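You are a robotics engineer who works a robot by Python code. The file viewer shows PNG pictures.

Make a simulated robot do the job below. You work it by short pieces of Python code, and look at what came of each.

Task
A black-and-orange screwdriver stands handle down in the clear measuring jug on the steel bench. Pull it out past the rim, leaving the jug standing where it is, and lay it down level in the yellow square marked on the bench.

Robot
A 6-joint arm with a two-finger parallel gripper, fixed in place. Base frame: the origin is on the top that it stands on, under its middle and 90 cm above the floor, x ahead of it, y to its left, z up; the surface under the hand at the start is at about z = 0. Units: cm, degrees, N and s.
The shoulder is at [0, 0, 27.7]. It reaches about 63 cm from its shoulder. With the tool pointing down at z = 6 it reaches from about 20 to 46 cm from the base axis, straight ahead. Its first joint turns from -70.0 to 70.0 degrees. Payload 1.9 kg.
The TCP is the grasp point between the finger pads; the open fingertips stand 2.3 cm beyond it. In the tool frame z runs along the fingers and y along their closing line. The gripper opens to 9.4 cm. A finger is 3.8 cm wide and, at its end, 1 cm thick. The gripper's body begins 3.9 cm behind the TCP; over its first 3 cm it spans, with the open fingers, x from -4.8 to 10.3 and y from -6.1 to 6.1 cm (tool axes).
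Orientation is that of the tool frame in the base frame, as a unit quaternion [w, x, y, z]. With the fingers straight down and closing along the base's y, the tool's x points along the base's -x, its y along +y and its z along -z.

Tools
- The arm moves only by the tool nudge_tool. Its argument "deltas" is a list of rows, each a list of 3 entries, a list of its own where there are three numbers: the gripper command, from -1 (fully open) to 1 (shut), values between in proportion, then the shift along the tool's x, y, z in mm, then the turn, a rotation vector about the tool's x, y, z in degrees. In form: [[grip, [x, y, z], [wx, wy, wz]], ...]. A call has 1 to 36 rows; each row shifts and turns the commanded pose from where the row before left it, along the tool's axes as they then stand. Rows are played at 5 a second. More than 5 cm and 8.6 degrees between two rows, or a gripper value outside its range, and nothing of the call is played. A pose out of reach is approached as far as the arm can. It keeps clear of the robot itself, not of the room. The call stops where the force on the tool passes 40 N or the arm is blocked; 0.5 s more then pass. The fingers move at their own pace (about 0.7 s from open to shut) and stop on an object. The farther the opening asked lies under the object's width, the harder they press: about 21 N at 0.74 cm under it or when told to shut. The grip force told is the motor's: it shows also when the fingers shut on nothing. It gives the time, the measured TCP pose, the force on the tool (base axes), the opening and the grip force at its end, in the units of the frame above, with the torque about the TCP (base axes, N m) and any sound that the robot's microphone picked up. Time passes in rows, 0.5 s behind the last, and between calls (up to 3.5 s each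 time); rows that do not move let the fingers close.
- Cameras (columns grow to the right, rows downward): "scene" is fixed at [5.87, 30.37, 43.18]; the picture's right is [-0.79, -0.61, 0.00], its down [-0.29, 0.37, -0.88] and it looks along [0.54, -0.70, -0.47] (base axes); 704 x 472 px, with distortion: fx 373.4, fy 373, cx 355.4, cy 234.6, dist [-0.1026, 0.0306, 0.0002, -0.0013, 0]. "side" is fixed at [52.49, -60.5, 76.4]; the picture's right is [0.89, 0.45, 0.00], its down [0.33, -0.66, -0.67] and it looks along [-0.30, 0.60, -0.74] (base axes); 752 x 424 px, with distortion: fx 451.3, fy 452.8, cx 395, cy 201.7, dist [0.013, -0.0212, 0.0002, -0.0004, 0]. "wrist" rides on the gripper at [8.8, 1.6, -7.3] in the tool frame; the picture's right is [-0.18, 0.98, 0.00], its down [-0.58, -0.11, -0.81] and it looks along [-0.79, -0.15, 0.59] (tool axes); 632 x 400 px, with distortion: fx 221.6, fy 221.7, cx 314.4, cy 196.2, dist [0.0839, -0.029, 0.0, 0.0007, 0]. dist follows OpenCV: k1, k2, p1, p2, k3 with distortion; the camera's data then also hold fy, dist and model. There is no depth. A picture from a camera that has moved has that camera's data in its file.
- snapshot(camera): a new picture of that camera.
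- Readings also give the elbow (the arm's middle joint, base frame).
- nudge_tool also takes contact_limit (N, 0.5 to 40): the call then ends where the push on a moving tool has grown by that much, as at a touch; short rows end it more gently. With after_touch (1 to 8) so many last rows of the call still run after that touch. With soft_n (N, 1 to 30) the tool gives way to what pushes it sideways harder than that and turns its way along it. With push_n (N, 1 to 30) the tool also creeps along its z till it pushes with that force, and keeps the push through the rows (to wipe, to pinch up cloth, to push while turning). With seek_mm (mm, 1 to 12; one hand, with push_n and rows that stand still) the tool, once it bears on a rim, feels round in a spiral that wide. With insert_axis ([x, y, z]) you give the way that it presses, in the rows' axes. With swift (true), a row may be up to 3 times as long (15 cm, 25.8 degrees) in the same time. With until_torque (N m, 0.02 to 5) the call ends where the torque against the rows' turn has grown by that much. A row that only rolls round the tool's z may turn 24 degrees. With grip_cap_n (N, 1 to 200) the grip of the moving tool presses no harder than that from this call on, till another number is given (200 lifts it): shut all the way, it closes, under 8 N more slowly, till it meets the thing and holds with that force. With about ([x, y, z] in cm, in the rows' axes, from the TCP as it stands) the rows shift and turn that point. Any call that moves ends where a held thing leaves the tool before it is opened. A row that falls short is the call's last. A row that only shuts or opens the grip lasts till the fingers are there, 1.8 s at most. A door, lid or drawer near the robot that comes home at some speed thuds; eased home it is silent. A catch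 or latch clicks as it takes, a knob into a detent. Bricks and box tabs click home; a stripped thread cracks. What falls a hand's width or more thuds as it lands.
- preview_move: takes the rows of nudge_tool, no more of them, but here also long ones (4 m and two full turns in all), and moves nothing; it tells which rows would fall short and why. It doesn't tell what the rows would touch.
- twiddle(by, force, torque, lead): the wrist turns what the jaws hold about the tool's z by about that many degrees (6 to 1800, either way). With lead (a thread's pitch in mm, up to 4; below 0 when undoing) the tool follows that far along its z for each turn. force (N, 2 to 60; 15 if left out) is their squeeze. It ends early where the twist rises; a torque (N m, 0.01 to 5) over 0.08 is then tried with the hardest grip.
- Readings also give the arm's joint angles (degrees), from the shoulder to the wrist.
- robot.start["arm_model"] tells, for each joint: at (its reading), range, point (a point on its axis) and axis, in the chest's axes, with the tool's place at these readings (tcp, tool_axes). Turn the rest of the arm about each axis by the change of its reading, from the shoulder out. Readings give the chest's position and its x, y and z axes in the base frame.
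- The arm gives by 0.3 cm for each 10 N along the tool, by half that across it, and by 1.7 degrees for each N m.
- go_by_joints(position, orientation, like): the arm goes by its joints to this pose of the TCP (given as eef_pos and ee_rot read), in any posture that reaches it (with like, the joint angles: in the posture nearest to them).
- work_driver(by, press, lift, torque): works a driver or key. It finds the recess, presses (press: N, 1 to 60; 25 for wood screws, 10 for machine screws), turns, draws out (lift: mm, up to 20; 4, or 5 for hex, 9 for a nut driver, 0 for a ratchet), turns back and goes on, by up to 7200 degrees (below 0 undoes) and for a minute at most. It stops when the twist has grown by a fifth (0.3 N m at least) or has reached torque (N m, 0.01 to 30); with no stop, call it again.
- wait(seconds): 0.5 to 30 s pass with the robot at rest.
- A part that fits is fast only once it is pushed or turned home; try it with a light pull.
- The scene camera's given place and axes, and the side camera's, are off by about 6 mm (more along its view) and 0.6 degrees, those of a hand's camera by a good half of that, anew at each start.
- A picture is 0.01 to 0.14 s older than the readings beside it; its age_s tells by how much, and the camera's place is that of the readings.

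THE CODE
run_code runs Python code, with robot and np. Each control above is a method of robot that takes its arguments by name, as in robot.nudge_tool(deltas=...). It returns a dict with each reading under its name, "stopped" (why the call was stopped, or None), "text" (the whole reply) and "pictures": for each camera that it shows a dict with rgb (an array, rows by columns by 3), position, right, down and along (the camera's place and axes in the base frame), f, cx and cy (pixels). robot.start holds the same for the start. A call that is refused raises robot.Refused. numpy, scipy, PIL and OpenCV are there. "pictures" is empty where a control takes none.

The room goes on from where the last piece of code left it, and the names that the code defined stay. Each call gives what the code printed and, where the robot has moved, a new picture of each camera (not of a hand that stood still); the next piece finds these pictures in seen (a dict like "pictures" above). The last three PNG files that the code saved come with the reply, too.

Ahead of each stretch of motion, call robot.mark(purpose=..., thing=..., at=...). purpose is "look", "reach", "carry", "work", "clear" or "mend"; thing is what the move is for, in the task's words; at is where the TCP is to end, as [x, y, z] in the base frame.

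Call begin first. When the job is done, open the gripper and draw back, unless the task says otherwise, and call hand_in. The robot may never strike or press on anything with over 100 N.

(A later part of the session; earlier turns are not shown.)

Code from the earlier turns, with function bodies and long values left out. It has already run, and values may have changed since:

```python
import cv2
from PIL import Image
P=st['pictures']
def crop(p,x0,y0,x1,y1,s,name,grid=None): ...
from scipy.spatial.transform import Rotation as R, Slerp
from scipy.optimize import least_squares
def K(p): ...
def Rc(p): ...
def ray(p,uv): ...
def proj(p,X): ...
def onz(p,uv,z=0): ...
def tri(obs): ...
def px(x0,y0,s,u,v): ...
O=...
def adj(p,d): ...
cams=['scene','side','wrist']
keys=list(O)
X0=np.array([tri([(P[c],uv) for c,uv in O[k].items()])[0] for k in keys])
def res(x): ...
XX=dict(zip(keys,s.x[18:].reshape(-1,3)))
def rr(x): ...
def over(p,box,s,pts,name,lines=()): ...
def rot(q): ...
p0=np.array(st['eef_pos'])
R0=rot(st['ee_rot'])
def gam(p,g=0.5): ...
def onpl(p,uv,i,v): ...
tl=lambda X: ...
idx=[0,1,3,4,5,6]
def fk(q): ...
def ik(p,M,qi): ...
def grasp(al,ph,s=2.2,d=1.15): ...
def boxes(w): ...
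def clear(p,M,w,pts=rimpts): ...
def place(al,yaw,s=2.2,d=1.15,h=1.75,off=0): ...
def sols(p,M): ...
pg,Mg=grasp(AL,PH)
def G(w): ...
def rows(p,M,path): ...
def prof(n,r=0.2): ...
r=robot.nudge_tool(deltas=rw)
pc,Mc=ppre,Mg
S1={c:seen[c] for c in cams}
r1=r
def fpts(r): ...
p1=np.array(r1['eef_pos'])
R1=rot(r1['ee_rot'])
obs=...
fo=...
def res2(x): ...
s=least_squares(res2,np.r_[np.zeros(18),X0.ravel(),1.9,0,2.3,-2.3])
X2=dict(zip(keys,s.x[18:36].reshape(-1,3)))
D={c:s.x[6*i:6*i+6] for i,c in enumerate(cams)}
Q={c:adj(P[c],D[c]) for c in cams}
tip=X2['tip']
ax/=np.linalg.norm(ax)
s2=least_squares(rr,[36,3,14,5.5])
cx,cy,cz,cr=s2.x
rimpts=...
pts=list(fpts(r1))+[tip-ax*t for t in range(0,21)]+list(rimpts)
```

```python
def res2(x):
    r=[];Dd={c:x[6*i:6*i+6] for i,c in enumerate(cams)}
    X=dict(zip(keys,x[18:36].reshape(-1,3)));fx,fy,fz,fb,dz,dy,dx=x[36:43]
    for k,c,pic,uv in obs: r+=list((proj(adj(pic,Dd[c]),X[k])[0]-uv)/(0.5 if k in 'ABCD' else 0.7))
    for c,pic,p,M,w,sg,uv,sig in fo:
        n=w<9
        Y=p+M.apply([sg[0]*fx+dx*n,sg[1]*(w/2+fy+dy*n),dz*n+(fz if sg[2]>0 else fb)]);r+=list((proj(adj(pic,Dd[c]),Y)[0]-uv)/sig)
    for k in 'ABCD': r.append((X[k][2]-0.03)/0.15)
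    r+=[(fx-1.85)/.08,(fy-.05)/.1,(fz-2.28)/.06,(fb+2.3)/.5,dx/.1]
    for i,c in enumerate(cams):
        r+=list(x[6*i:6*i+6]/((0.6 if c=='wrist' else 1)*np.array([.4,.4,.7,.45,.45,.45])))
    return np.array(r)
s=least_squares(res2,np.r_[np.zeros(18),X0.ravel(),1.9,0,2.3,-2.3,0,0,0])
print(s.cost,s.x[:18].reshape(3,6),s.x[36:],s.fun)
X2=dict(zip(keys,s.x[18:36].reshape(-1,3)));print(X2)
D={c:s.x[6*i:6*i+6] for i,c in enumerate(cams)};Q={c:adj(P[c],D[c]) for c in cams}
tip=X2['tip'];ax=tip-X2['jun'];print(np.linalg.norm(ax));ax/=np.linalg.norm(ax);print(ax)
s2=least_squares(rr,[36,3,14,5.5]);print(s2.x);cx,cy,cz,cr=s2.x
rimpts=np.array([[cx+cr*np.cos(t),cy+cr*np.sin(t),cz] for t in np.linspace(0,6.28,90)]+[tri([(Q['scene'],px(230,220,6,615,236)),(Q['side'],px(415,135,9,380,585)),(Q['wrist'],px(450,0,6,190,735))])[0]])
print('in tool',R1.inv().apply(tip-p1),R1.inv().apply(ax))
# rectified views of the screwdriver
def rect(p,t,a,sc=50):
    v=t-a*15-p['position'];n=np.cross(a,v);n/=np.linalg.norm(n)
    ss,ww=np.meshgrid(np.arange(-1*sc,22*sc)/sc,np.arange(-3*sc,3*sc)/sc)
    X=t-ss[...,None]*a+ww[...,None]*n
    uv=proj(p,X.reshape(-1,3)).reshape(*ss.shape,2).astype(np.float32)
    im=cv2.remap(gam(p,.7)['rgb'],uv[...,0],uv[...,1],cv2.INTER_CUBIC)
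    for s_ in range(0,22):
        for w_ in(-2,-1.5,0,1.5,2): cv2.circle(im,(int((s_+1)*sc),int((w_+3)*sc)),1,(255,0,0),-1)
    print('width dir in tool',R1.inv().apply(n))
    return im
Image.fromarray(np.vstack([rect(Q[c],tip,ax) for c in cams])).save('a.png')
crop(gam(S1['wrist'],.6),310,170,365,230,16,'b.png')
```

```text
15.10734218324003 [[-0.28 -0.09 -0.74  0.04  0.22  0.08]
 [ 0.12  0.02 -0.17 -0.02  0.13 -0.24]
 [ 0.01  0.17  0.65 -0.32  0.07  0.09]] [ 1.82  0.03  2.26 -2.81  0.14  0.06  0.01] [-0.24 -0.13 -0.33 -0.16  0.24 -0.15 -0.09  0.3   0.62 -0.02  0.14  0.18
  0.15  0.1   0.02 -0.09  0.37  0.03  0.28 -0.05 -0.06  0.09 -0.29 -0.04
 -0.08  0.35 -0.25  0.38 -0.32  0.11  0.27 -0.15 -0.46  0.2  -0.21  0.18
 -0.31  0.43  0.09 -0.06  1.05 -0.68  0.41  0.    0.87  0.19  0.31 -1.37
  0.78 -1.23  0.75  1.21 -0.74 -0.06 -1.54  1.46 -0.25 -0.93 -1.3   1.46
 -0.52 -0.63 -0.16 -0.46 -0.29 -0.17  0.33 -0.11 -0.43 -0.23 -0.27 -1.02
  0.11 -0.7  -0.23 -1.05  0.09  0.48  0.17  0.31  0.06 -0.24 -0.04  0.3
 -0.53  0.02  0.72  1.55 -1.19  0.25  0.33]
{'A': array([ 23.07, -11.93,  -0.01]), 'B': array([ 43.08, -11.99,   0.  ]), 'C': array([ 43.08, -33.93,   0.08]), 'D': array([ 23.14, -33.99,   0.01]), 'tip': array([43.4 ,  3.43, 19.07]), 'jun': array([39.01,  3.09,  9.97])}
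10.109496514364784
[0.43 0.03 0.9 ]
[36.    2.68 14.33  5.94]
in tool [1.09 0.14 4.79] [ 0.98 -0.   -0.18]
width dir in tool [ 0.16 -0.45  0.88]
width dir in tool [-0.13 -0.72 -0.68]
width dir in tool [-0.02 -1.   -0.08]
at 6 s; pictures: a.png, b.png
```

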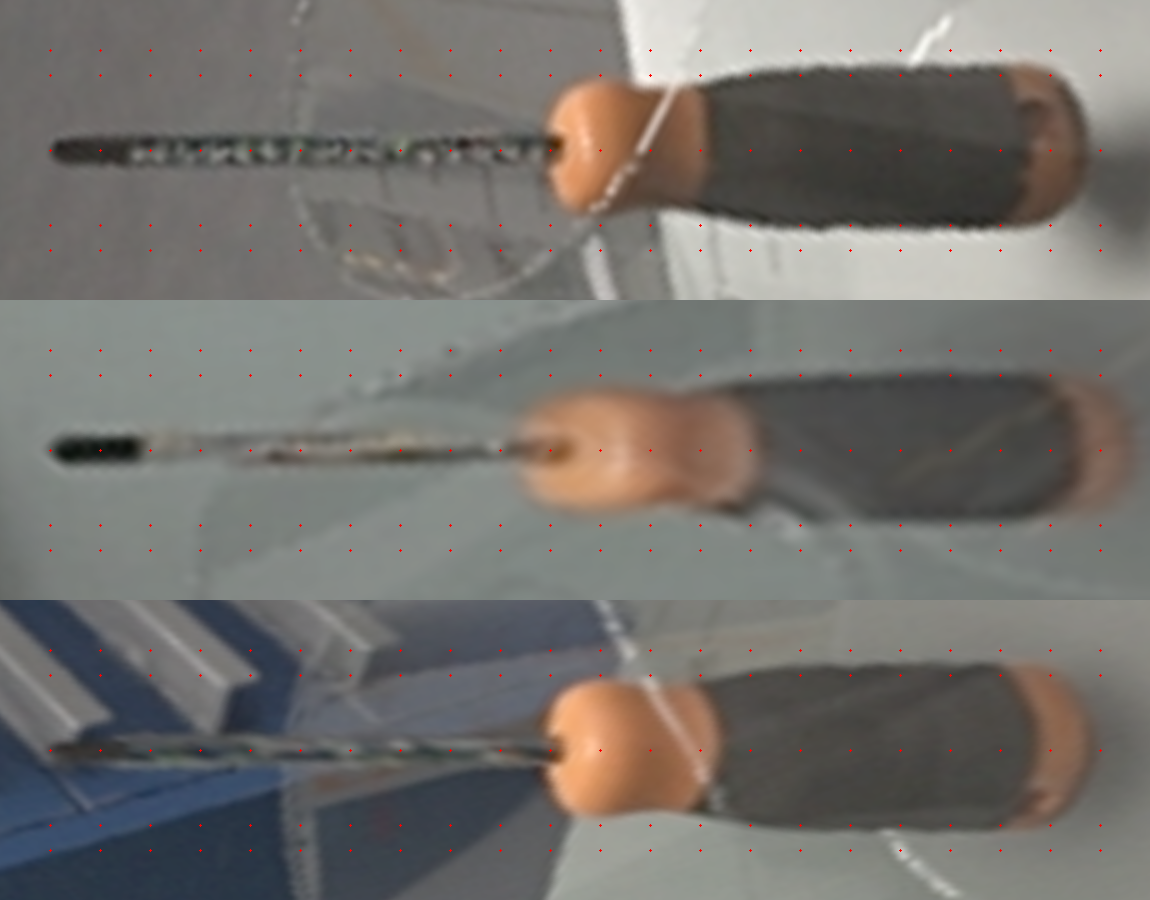

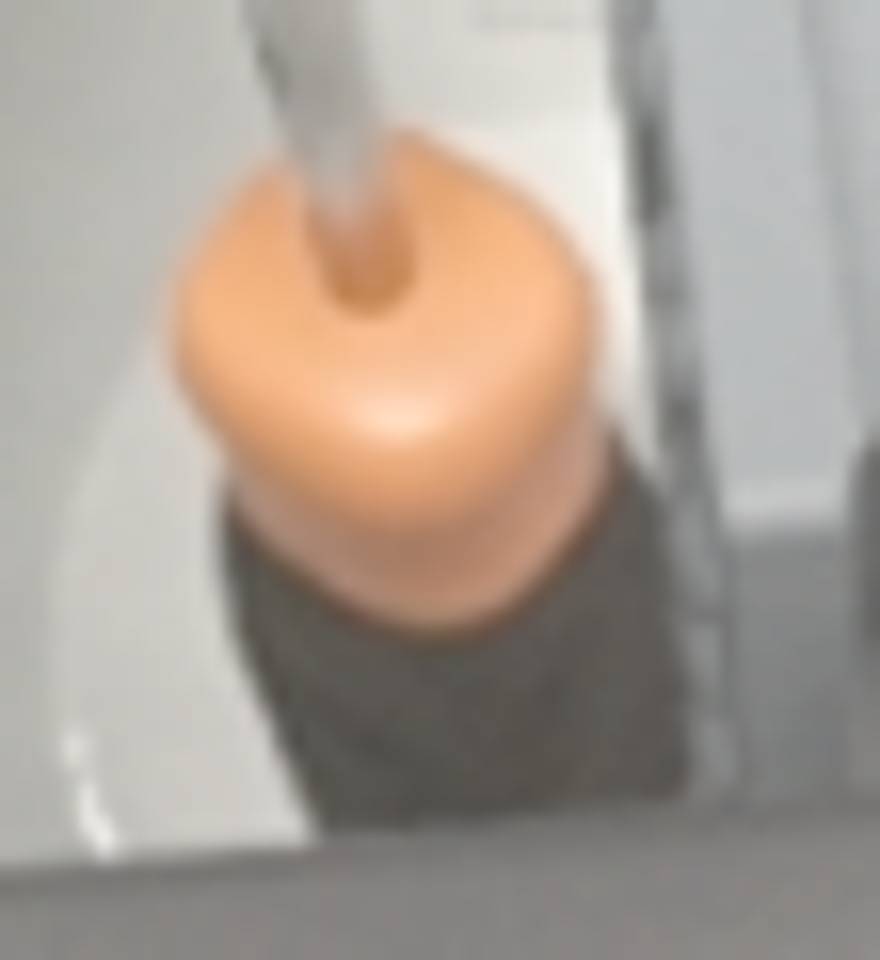

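```python
zg=Mg.apply([0,0,1])
pg=tip-2.25*ax-zg*1.25
print(pg,clear(pg,Mg,3.3))
path=[(pc+(pg-pc)*u,Mg,G(3.2)) for u in prof(6,.3)]
robot.mark(purpose='reach',thing='screwdriver',at=[float(v) for v in pg])
r=robot.nudge_tool(deltas=rows(pc,Mc,path));print(r['text']);pc=pg
pm,Mm=np.array(r['eef_pos']),rot(r['ee_rot'])
print(pm-pc,np.degrees((Mc.inv()*Mm).as_rotvec()),Mm.inv().apply(tip-2.25*ax-pm))
S=r['pictures']
pts=list(fpts(r))+[tip-ax*t for t in range(0,11)]
over(adj(S['wrist'],D['wrist']),(230,85,400,240),6,pts+list(pm+Mm.apply([[x,0,1.25-x*.176] for x in(-1.9,0,1.9)])),'a.png')
over(adj(S['scene'],D['scene']),(235,190,375,320),7,pts,'b.png')
```

```text
[41.59  2.71 17.72] {'f+': np.float64(1.210912301024618), 'f-': np.float64(1.0336068941481042), 'rail': np.float64(2.602944147403078), 'body': np.float64(2.987929942519418), 'box': np.float64(1.491888592656229), 'ring': np.float64(3.2047881782631427), 'cam': np.float64(12.619077561978562)}
t: 7.8
eef_pos: [41.66, 2.63, 17.79]
ee_rot: [-0.209, 0.859, 0.178, 0.432]
ft_force: [-0.3, -0.8, -0.1]
wrist_torque: [-0.02, 0.01, 0.03]
opening: 3.36
gripper_force: 0.1
joint angles: [11.0, 45.7, 0.0, 108.7, 99.9, 50.6, 28.9]
elbow: [19.88, -3.65, 43.85]
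joints allow a turn about the tool's z of: [140.0, -200.0]
chest position: [-0.0, 0.04, 27.69]
chest axes: [[1.0, 0.0, 0.0], [0.0, 1.0, 0.0], [0.0, 0.0, 1.0]]
[ 0.07 -0.08  0.07] [-0.19  0.01  0.03] [-0.09 -0.09  1.29]
Traceback (most recent call last):
  File "code14", line 12, in <module>
    over(adj(S['wrist'],D['wrist']),(230,85,400,240),6,pts+list(pm+Mm.apply([[x,0,1.25-x*.176] for x in(-1.9,0,1.9)])),'a.png')
             ~^^^^^^^^^
KeyError: 'wrist'
at 8 s; pictures: scene, wrist, side
```

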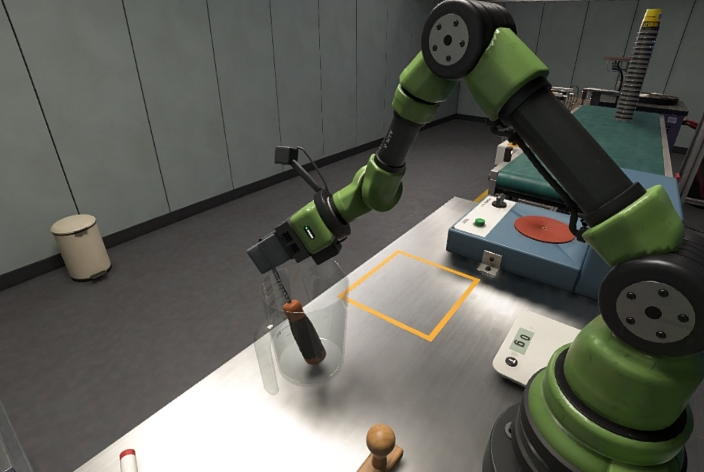

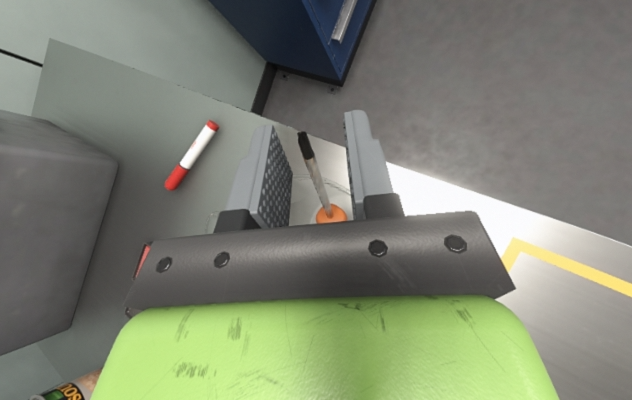

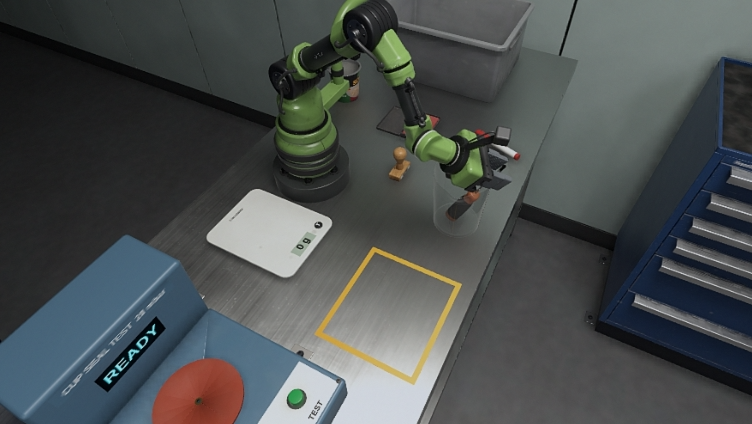

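```python
S=seen
over(adj(S['wrist'],D['wrist']),(230,85,400,240),6,pts,'a.png')
over(adj(S['scene'],D['scene']),(235,190,375,320),7,pts,'b.png')
ctr=np.mean([X2[k] for k in 'ABCD'],0)
tipT=Mg.inv().apply(tip-pg);axT=Mg.inv().apply(ax);print(tipT,axT)
def place2(tipT,axT,yaw,slope,hb):
    # hb: axis height at s=19.3
    yaw,slope=np.radians([yaw,slope]);a=np.array([np.cos(yaw)*np.cos(slope),np.sin(yaw)*np.cos(slope),np.sin(slope)])
    y=np.array([np.sin(yaw),-np.cos(yaw),0]);yT=np.array([0,1.,0]);yT-=axT*(yT@axT);yT/=np.linalg.norm(yT)
    M=R.from_matrix(np.array([a,y,np.cross(a,y)]).T@np.array([axT,yT,np.cross(axT,yT)]))
    t=np.array([ctr[0],ctr[1],0])+a*10.15;t[2]=hb+19.3*a[2]
    return t-M.apply(tipT),M
pp,Mp=place2(tipT,axT,48,1,1.65+2.5)
pl=pg+[-.7,-.2,16.5]
ql,e=ik(pl,Mg,[12,21,98,58,52,82]);qp,e2_=ik(pp,Mp,[20,78,53,-28,62,102]);print(pl,ql,e,pp,qp,e2_,ik(pp-[0,0,2.5],Mp,qp))
SS=np.array([0,5,9.9,10.5,13,15,17,19.3]);RR=np.array([.3,.3,.3,1.35,1.35,1.65,1.65,1.65])
def sdclear(p,M):
    s_=np.linspace(0,19.3,40);X=p+M.apply(tipT-s_[:,None]*axT);r_=np.interp(s_,SS,RR)
    return (np.linalg.norm(X[:,None]-rimpts,axis=2).min(1)-r_).min(),X[-1]
for h in (1,2,4,6,8,10,12,14,16.5):
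    print(h,sdclear(pg+np.array([-.7,-.2,0])*min(1,h/3)+[0,0,h],Mg))
for u in np.linspace(0,1,13):
    a,b=fk(ql+(qp-ql)*u);print(a,sdclear(a,b))
```

```text
[ 2.21 -0.    0.85] [ 0.98 -0.   -0.18]
[40.89  2.51 34.22] [11.66 20.99 97.95 59.25 49.17 82.69] 3.450974108143401e-10 [ 38.51 -16.94   5.68] [ 20.39  73.91  53.37 -28.41  66.38  99.57] 2.3586031015040085e-12 (array([ 20.39,  78.41,  50.49, -27.99,  64.45, 100.54]), np.float64(9.524080341229628e-14))
1 (np.float64(1.1010960131430714), array([34.78,  2.72,  2.7 ]))
2 (np.float64(1.7272625174781673), array([34.54,  2.65,  3.7 ]))
4 (np.float64(2.6411027515603207), array([34.31,  2.59,  5.7 ]))
6 (np.float64(2.728365397098337), array([34.31,  2.59,  7.7 ]))
8 (np.float64(3.504018743181198), array([34.31,  2.59,  9.7 ]))
10 (np.float64(3.3181256949036473), array([34.31,  2.59, 11.7 ]))
12 (np.float64(2.642849108296345), array([34.31,  2.59, 13.7 ]))
14 (np.float64(2.8117405687194323), array([34.31,  2.59, 15.7 ]))
16.5 (np.float64(4.095028128521381), array([34.31,  2.59, 18.2 ]))
[40.89  2.51 34.22] (np.float64(4.095028128402612), array([34.31,  2.59, 18.2 ]))
[41.51  1.6  31.86] (np.float64(1.8039618581416246), array([34.08,  0.27, 16.27]))
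[41.97  0.52 29.4 ] (np.float64(-1.0680054596005226), array([33.73, -2.2 , 14.42]))
[42.27 -0.72 26.89] (np.float64(-0.6113517759230793), array([33.28, -4.81, 12.66]))
[42.4  -2.11 24.34] (np.float64(0.4508209052029555), array([32.74, -7.53, 11.03]))
[42.38 -3.65 21.78] (np.float64(1.3049563478108248), array([ 32.12, -10.35,   9.55]))
[42.21 -5.31 19.25] (np.float64(3.48613458644919), array([ 31.44, -13.21,   8.23]))
[41.89 -7.09 16.75] (np.float64(4.723626700452457), array([ 30.71, -16.1 ,   7.08]))
[41.44 -8.96 14.32] (np.float64(6.02776480318375), array([ 29.95, -18.99,   6.12]))
[ 40.86 -10.9   11.99] (np.float64(7.485609317960623), array([ 29.18, -21.83,   5.34]))
[ 40.17 -12.9    9.76] (np.float64(9.556919842362348), array([ 28.42, -24.59,   4.76]))
[ 39.38 -14.92   7.65] (np.float64(12.075081960705733), array([ 27.68, -27.25,   4.37]))
[ 38.51 -16.94   5.68] (np.float64(14.771868498002153), array([ 26.97, -29.76,   4.15]))
at 8 s; pictures: a.png, b.png
```

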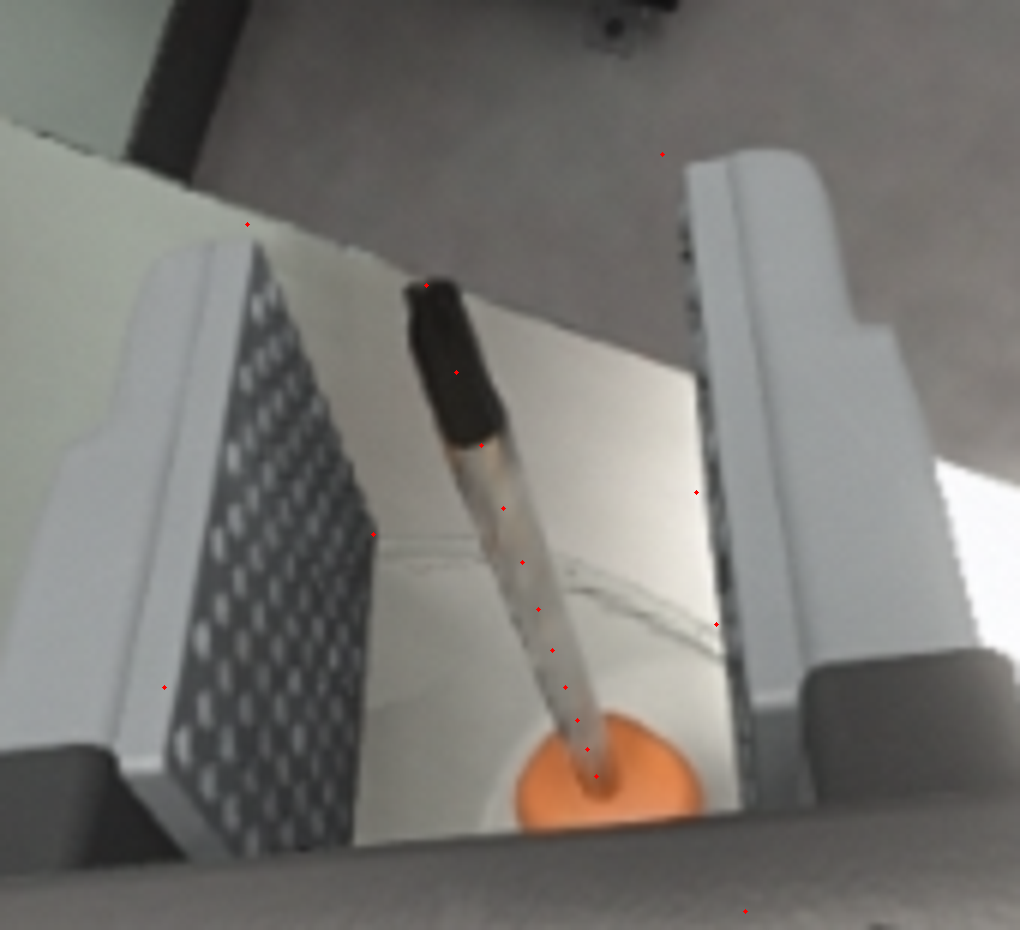

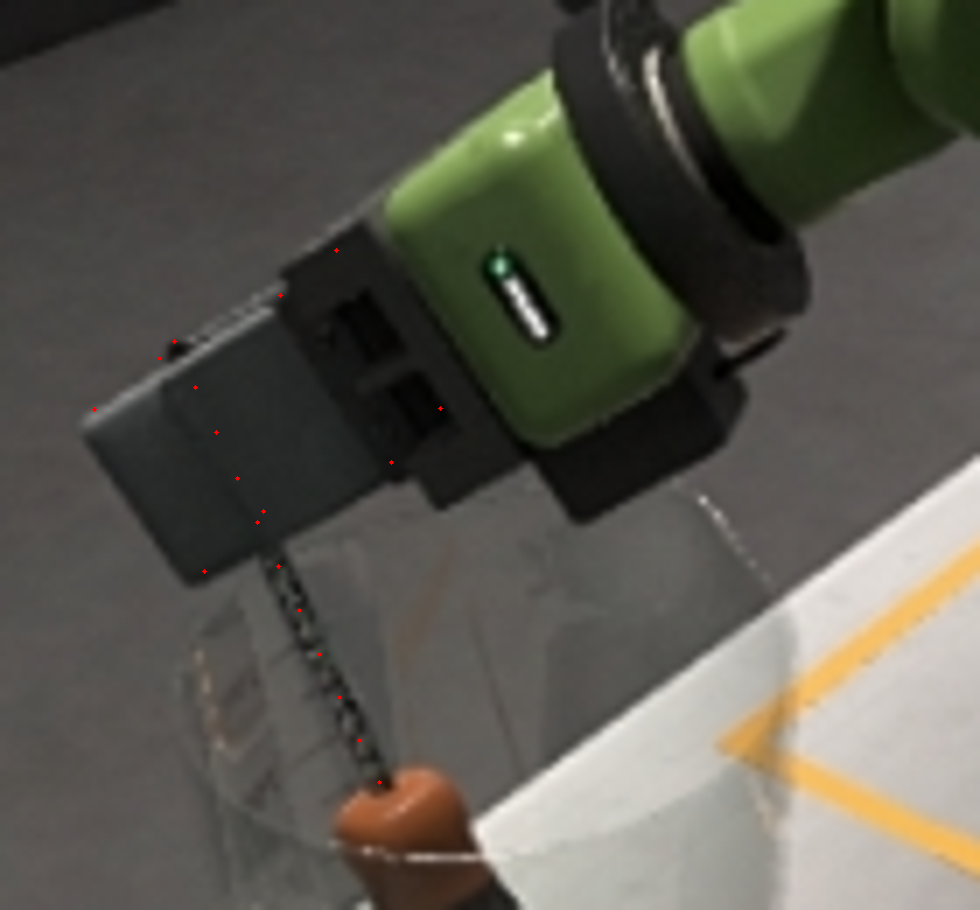

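```python
Z=[0.,0.,0.]
r=robot.nudge_tool(deltas=[[G(1.2),Z,Z],[1.,Z,Z]]);print(r['text'])
```

```text
t: 8.7
eef_pos: [41.65, 2.64, 17.79]
ee_rot: [-0.21, 0.858, 0.178, 0.433]
ft_force: [-1.0, -0.2, -0.5]
mean force: [-0.26, -0.02, 0.1]
wrist_torque: [0.01, 0.01, 0.0]
opening: 0.54
gripper_force: 20.8
joint angles: [11.0, 45.7, 0.0, 108.7, 99.9, 50.6, 28.9]
elbow: [19.88, -3.65, 43.85]
joints allow a turn about the tool's z of: [140.0, -200.0]
chest position: [-0.0, 0.04, 27.69]
chest axes: [[1.0, 0.0, 0.0], [0.0, 1.0, 0.0], [0.0, 0.0, 1.0]]
at 9 s; pictures: scene, wrist, side
```

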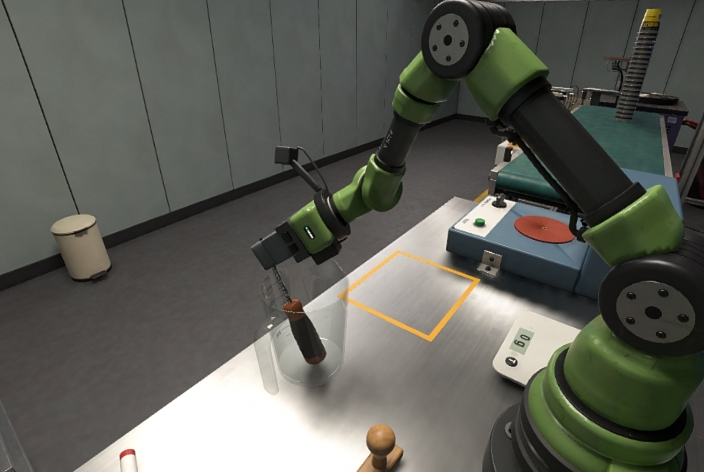

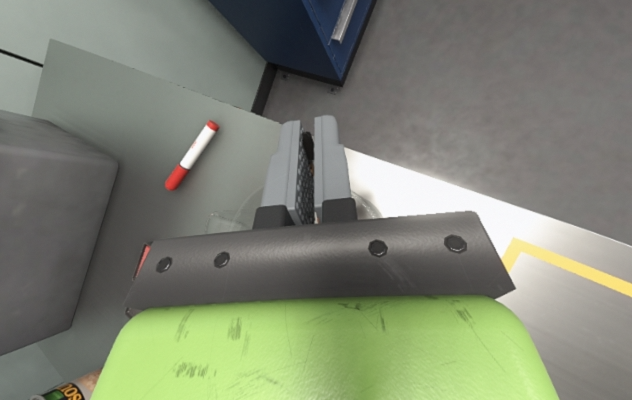

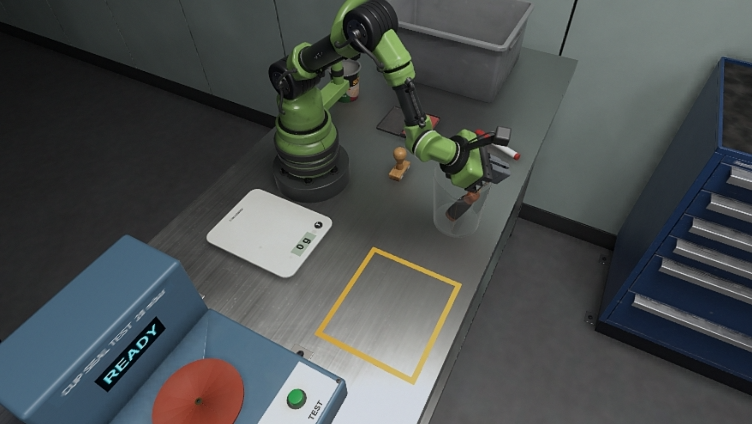

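```python
S2=S;S=seen
pts=[tip-ax*t for t in range(0,21)]+list(rimpts[::3])
over(adj(S['scene'],D['scene']),(230,220,370,410),6,pts,'a.png')
over(adj(S['side'],D['side']),(415,135,525,245),9,pts,'b.png')
over(adj(S['wrist'],D['wrist']),(200,100,400,240),6,pts,'c.png')
```

```text
at 9 s; pictures: a.png, b.png, c.png
```

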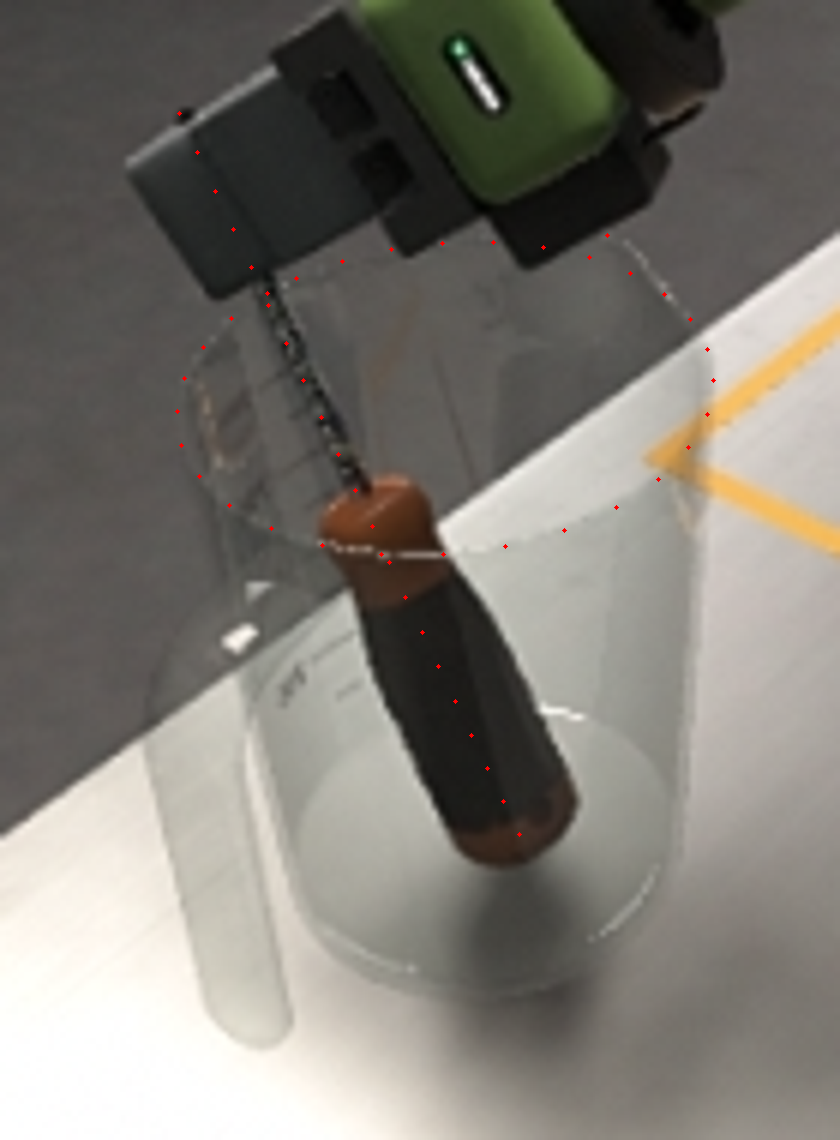

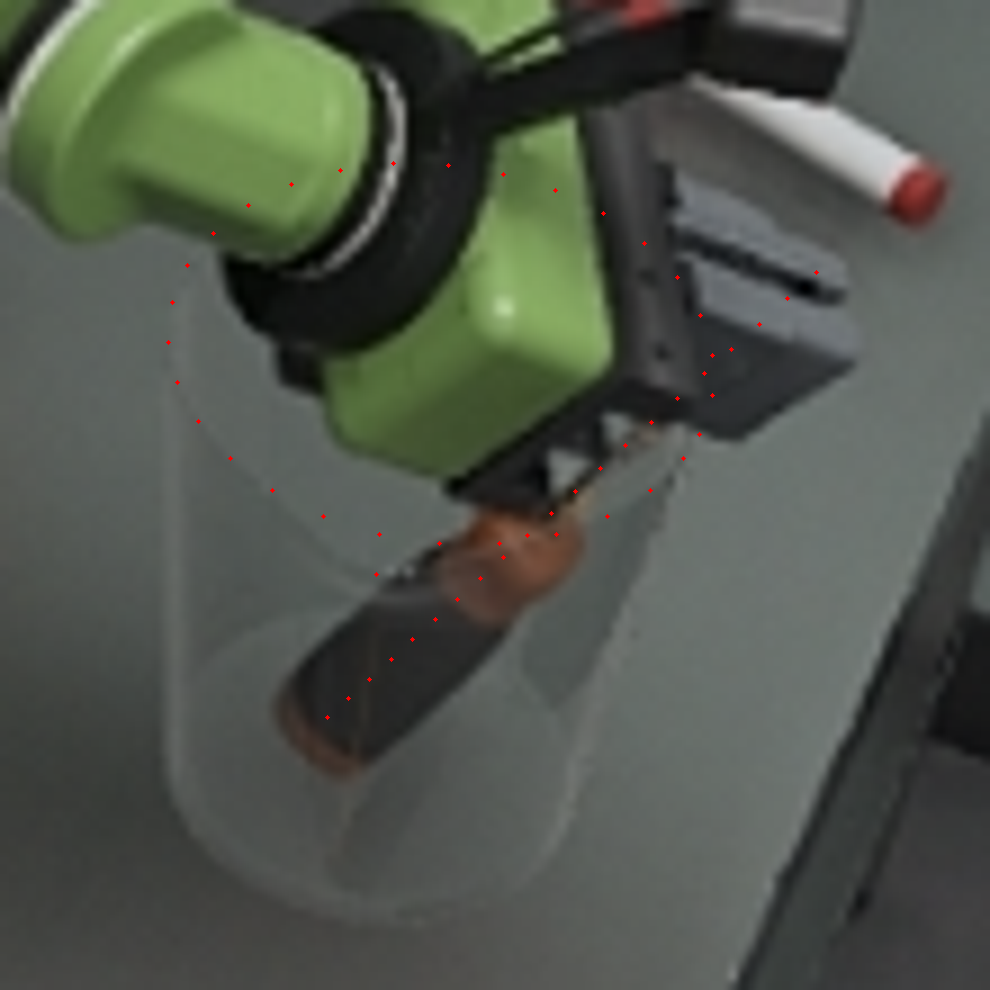

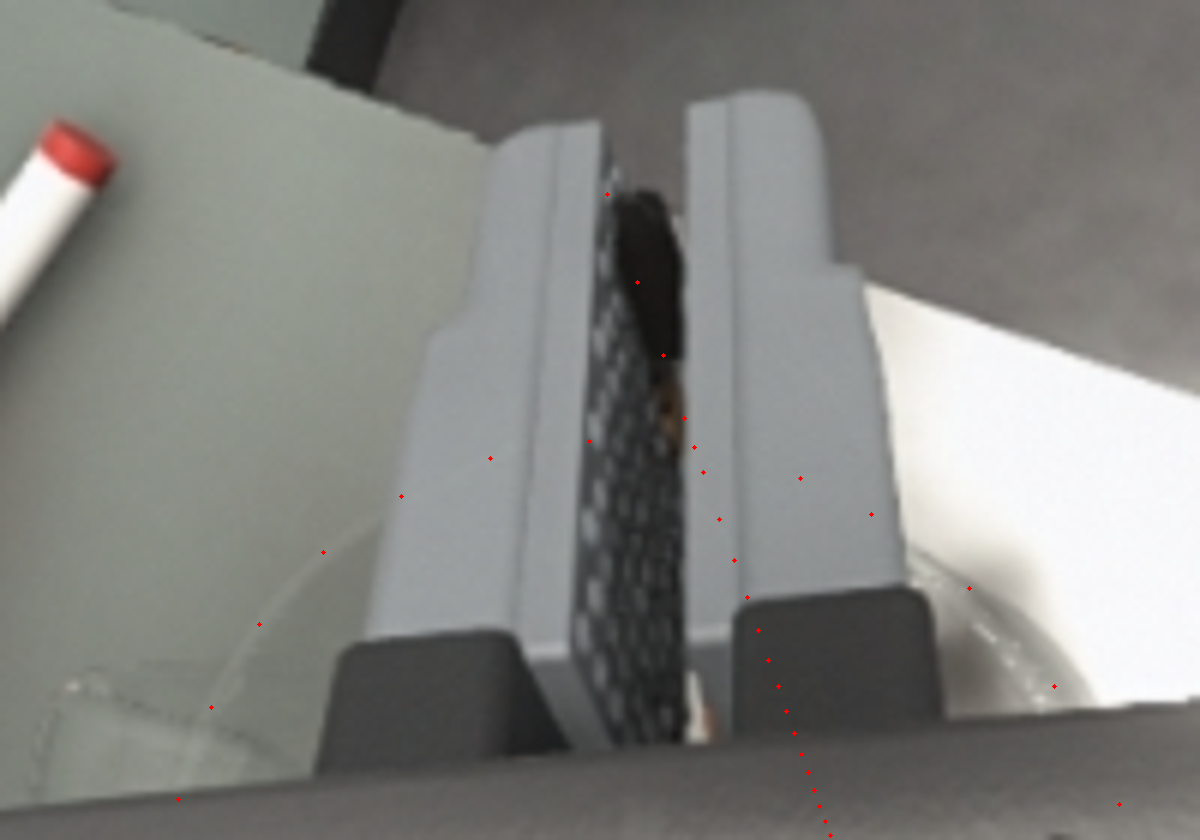

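```python
path=[]
for u in prof(12,.3):
    h=16.5*u
    path.append((pg+np.array([-.7,-.1,0])*min(1,h/3)+[0,0,h],Mg,1))
pl=path[-1][0]
robot.mark(purpose='work',thing='screwdriver',at=[float(v) for v in pl])
r=robot.nudge_tool(deltas=rows(pc,Mc,path));print(r['text']);pc=pl
```

```text
t: 11.5
eef_pos: [40.95, 2.52, 34.23]
ee_rot: [-0.209, 0.859, 0.179, 0.433]
ft_force: [-0.1, 0.4, -1.1]
wrist_torque: [0.05, -0.02, 0.0]
opening: 0.54
gripper_force: 20.7
joint angles: [11.3, 20.9, 0.0, 97.9, 59.5, 48.6, 83.0]
elbow: [11.2, -1.96, 50.75]
joints allow a turn about the tool's z of: [90.0, -250.0]
chest position: [-0.0, 0.04, 27.69]
chest axes: [[1.0, 0.0, 0.0], [0.0, 1.0, 0.0], [0.0, 0.0, 1.0]]
at 11 s; pictures: scene, wrist, side
```

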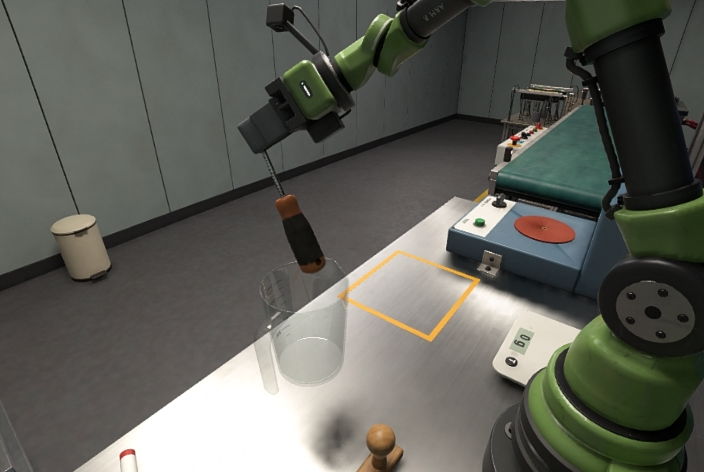

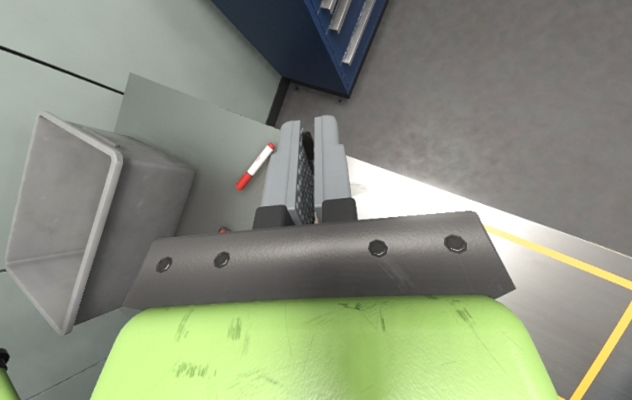

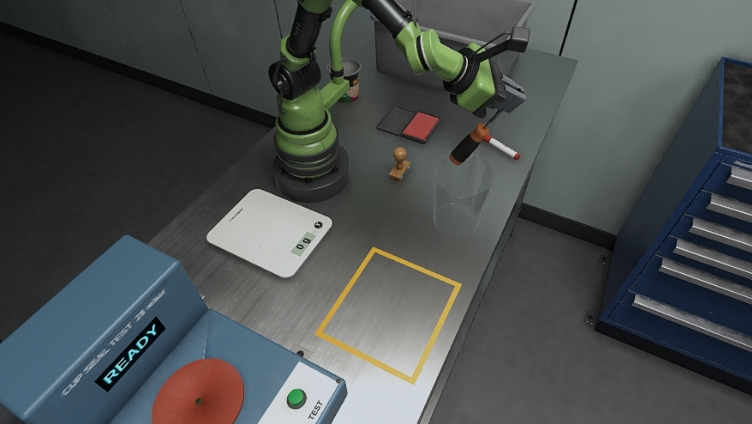

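```python
S=seen;pm,Mm=np.array(r['eef_pos']),rot(r['ee_rot'])
tipT=np.array([2.13,0,0.89])
Image.fromarray(np.vstack([rect(adj(S[c],D[c]),pm+Mm.apply(tipT),Mm.apply(axT)) for c in ('scene','side')])).save('a.png')
jug=np.vstack([rimpts]+[rimpts[:-1:2]-[0,0,h] for h in range(2,15,2)])
pp,Mp=place2(tipT,axT,48,1,1.65+3.5)
ql=np.array(r['joint angles'])[idx];ql,_=ik(pl,Mg,ql);qp,_=ik(pp,Mp,qp)
path=[];q=ql
c1=pl+[0,-10,0];c2=pp+[0,0,14]
for u in prof(22,.22):
    a=(1-u)**3*pl+3*u*(1-u)**2*c1+3*u*u*(1-u)*c2+u**3*pp
    b=Slerp([0,1],R.concatenate([Mg,Mp]))(min(u,1))
    q,e=ik(a,b,q);path.append((a,b,1))
    print(a,q.round(0),round(e,2),round(min(clear(a,b,.6,jug).values()),1),sdclear(a,b))
rw=rows(pc,Mc,path);print(max(np.linalg.norm(r_[1]) for r_ in rw),max(np.linalg.norm(r_[2]) for r_ in rw))
```

```text
width dir in tool [ 0.17 -0.36  0.92]
width dir in tool [-0.14 -0.64 -0.76]
[40.89  2.43 34.22] [12. 21. 98. 58. 49. 83.] 0.0 16.7 (np.float64(3.970637850282231), array([34.22,  2.41, 18.14]))
[40.89  1.89 34.19] [13. 21. 96. 55. 51. 85.] 0.0 16.7 (np.float64(3.673227827251948), array([33.99,  1.57, 18.21]))
[40.87  0.99 34.1 ] [14. 22. 94. 50. 53. 87.] 0.0 16.6 (np.float64(3.0271508751029192), array([33.61,  0.17, 18.3 ]))
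[40.83 -0.25 33.85] [15. 23. 91. 43. 56. 89.] 0.0 16.4 (np.float64(2.41384939213293), array([33.07, -1.77, 18.34]))
[40.75 -1.84 33.34] [17. 25. 87. 36. 60. 91.] 0.0 15.9 (np.float64(2.7131851059877214), array([32.38, -4.25, 18.27]))
[40.63 -3.5  32.57] [19. 27. 83. 30. 64. 91.] 0.0 15.3 (np.float64(4.216389031404615), array([31.66, -6.86, 18.03]))
[40.48 -5.12 31.58] [21. 30. 80. 24. 67. 91.] 0.0 14.5 (np.float64(6.184569908569397), array([30.95, -9.41, 17.66]))
[40.31 -6.67 30.38] [22. 32. 77. 18. 70. 90.] 0.0 13.4 (np.float64(7.885372747379337), array([ 30.28, -11.88,  17.14]))
[40.13 -8.16 28.99] [23. 35. 75. 14. 72. 89.] 0.0 12.2 (np.float64(9.162622375294433), array([ 29.64, -14.26,  16.51]))
[39.93 -9.56 27.43] [24. 37. 72.  9. 73. 89.] 0.0 11.2 (np.float64(9.866838598434981), array([ 29.04, -16.52,  15.76]))
[ 39.73 -10.88  25.71] [24. 40. 71.  5. 74. 88.] 0.0 10.3 (np.float64(10.736771254167381), array([ 28.5 , -18.66,  14.92]))
[ 39.53 -12.09  23.85] [25. 43. 69.  1. 74. 88.] 0.0 9.7 (np.float64(11.033978041186433), array([ 28.02, -20.66,  13.99]))
[ 39.33 -13.19  21.86] [25. 46. 68. -3. 73. 88.] 0.0 8.9 (np.float64(10.678759537197761), array([ 27.6 , -22.5 ,  12.98]))
[ 39.14 -14.17  19.76] [25. 49. 67. -6. 72. 89.] 0.0 8.3 (np.float64(10.147588693401387), array([ 27.26, -24.17,  11.91]))
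[ 38.97 -15.01  17.57] [ 24.  53.  65. -10.  70.  90.] 0.0 8.4 (np.float64(9.896426112525571), array([ 27.  , -25.66,  10.78]))
[ 38.83 -15.71  15.29] [ 24.  56.  64. -14.  69.  91.] 0.0 8.1 (np.float64(10.12237148843648), array([ 26.82, -26.96,   9.6 ]))
[ 38.71 -16.26  12.95] [ 23.  60.  62. -18.  68.  93.] 0.0 7.1 (np.float64(10.809901815798874), array([ 26.73, -28.04,   8.39]))
[ 38.63 -16.61  10.73] [ 22.  64.  60. -21.  67.  95.] 0.0 6.6 (np.float64(11.798095576399595), array([ 26.74, -28.84,   7.23]))
[ 38.59 -16.79   8.98] [ 22.  68.  58. -25.  67.  97.] 0.0 6.3 (np.float64(12.747969758050587), array([ 26.8 , -29.32,   6.33]))
[ 38.57 -16.85   7.72] [ 21.  70.  56. -27.  67.  98.] 0.0 5.9 (np.float64(13.50177265616272), array([ 26.88, -29.59,   5.67]))
[ 38.57 -16.87   6.96] [ 20.  72.  54. -28.  67.  99.] 0.0 5.6 (np.float64(13.978630060862095), array([ 26.94, -29.72,   5.28]))
[ 38.57 -16.87   6.71] [ 20.  72.  54. -29.  68.  99.] 0.0 5.6 (np.float64(14.14117843358321), array([ 26.97, -29.76,   5.15]))
24.073328830856116 4.115308595444577
at 11 s; pictures: a.png
```

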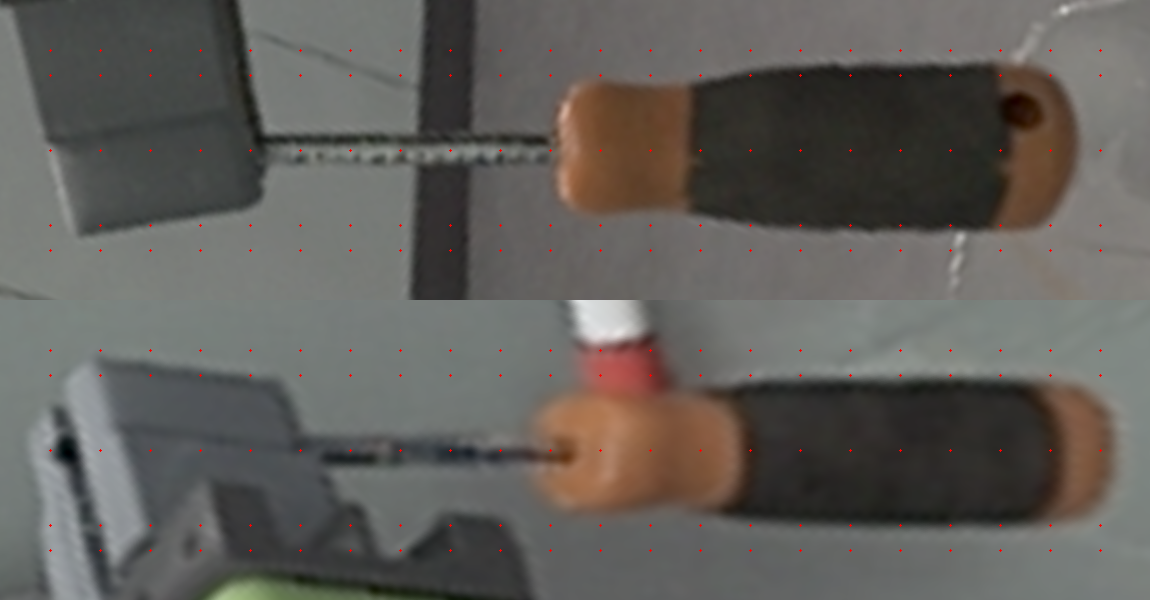

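```python
pv=robot.preview_move(deltas=rw+rows(pp,Mp,[(pp-[0,0,3.7],Mp,1)]))['text'];print(pv)
if 'every row is in reach' in pv:
    robot.mark(purpose='carry',thing='screwdriver',at=[float(v) for v in pp-[0,0,3.5]])
    r=robot.nudge_tool(deltas=rw);print(r['text']);pc,Mc=pp,Mp
```

```text
every row is in reach
t: 16.3
eef_pos: [38.59, -16.82, 6.66]
ee_rot: [0.032, 0.912, 0.402, -0.072]
ft_force: [0.1, -0.8, -1.4]
wrist_torque: [0.07, -0.04, -0.02]
opening: 0.54
gripper_force: 20.3
joint angles: [20.2, 72.4, 0.0, 53.9, -28.5, 67.5, 99.4]
elbow: [23.7, -8.81, 33.29]
joints allow a turn about the tool's z of: [70.0, -270.0]
chest position: [-0.0, 0.04, 27.69]
chest axes: [[1.0, 0.0, 0.0], [0.0, 1.0, 0.0], [0.0, 0.0, 1.0]]
at 16 s; pictures: scene, wrist, side
```

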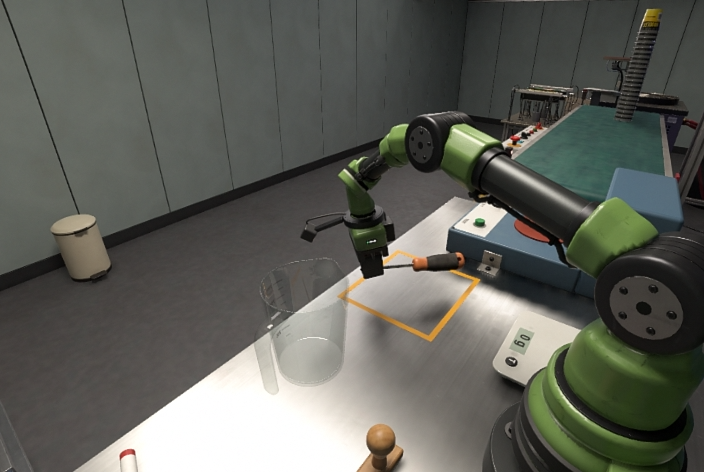

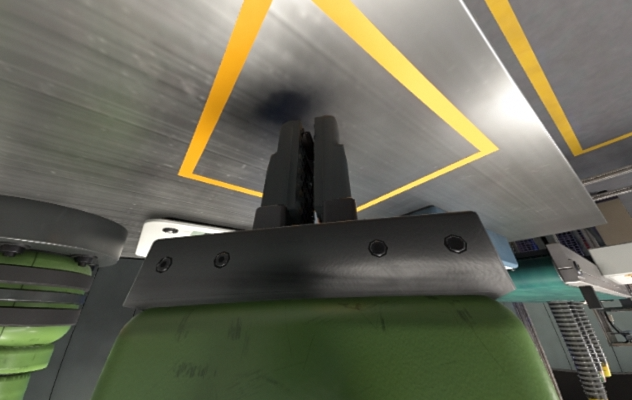

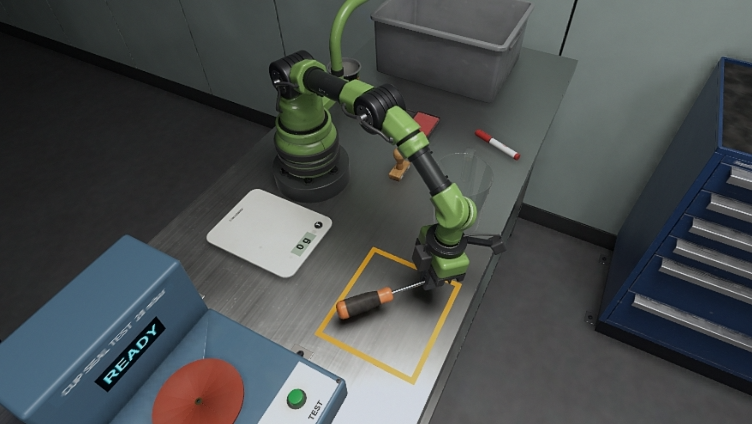

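```python
S=seen;pm,Mm=np.array(r['eef_pos']),rot(r['ee_rot'])
Image.fromarray(np.vstack([rect(adj(S[c],D[c]),pm+Mm.apply(tipT),Mm.apply(axT)) for c in ('scene','side')])).save('a.png')
over(gam(adj(S['wrist'],D['wrist']),.6),(160,90,520,240),4,[X2['A'],X2['C'],pm+Mm.apply(tipT)],'b.png')
print(pm+Mm.apply(tipT),pm+Mm.apply(tipT-19.3*axT),pm+Mm.apply([1.85,0,2.45]))
```

```text
width dir in tool [-0.86 -0.35  0.38]
width dir in tool [ 0.1  -0.91 -0.4 ]
[ 39.92 -15.37   5.45] [ 26.92 -29.64   5.04] [ 39.56 -15.76   3.95]
at 16 s; pictures: a.png, b.png
```

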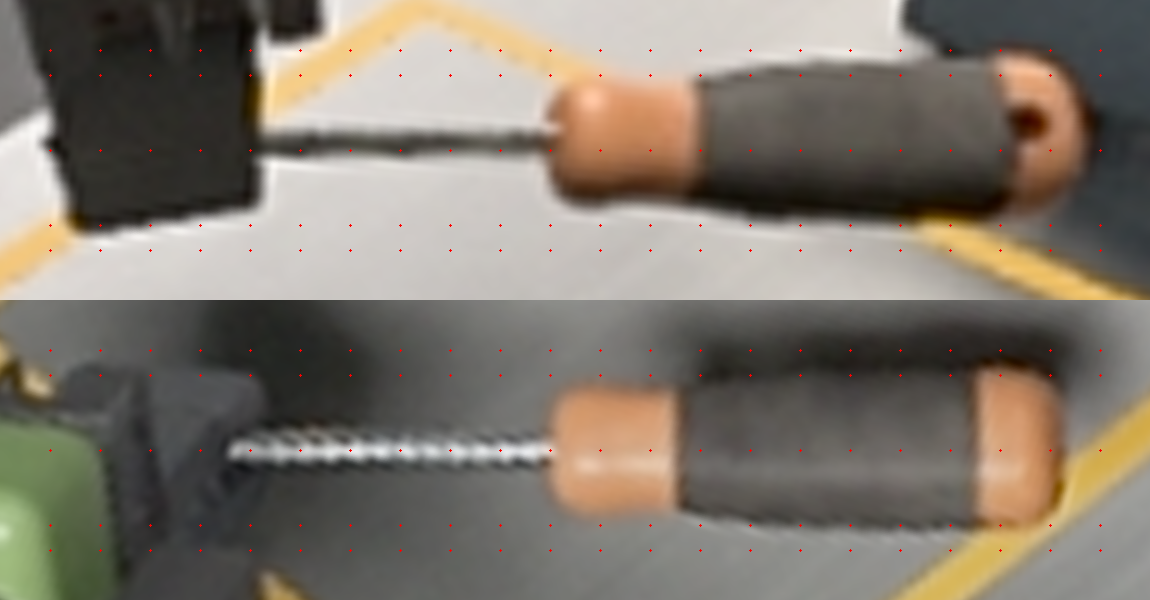

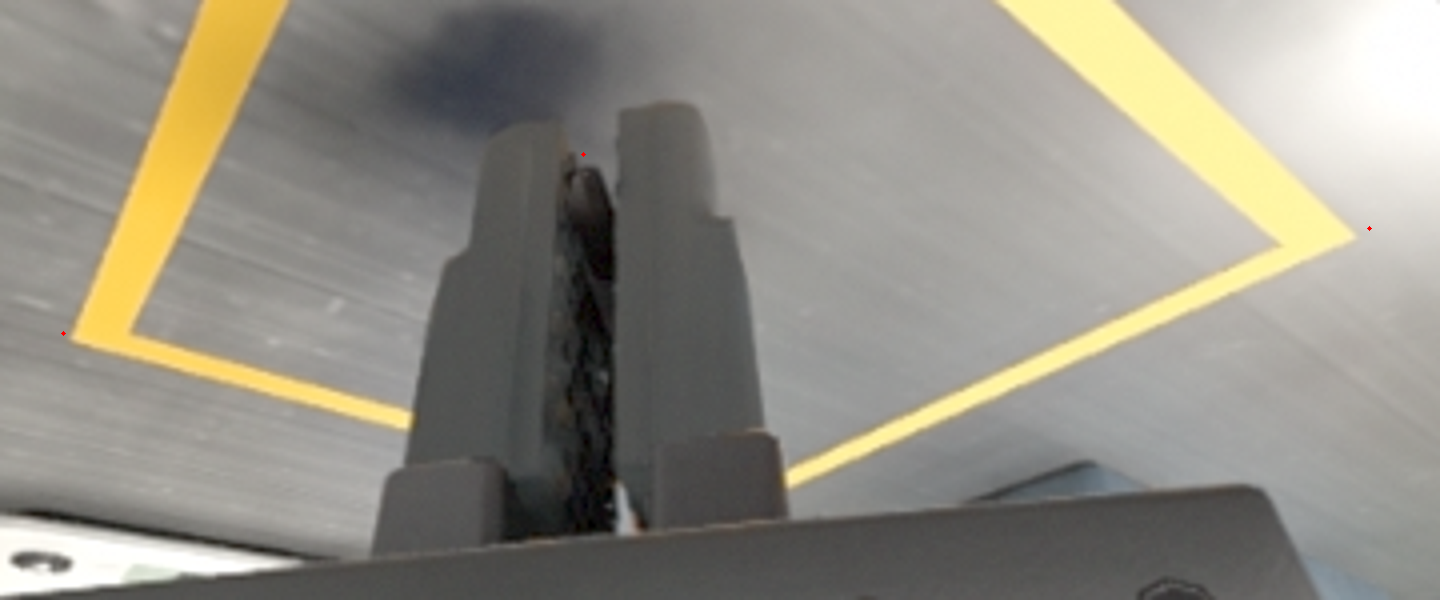

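```python
hs=[.4,.9,1.4,1.9,2.4,2.8,3.05,3.25,3.4,3.5,3.6,3.7,3.8]
robot.mark(purpose='carry',thing='screwdriver',at=[float(v) for v in pp-[0,0,3.7]])
r=robot.nudge_tool(deltas=rows(pc,Mc,[(pp-[0,0,h],Mp,1) for h in hs]),contact_limit=2.0);print(r['text'])
```

```text
t: 19.3
eef_pos: [38.65, -16.93, 2.93]
ee_rot: [0.034, 0.912, 0.401, -0.076]
ft_force: [0.8, 1.2, 1.1]
wrist_torque: [-0.09, 0.06, 0.04]
opening: 0.54
gripper_force: 20.9
joint angles: [20.2, 79.2, 0.0, 49.2, -28.4, 65.3, 100.9]
elbow: [24.5, -8.95, 29.96]
joints allow a turn about the tool's z of: [70.0, -270.0]
chest position: [-0.0, 0.04, 27.69]
chest axes: [[1.0, 0.0, 0.0], [0.0, 1.0, 0.0], [0.0, 0.0, 1.0]]
at 19 s; pictures: scene, wrist, side
```

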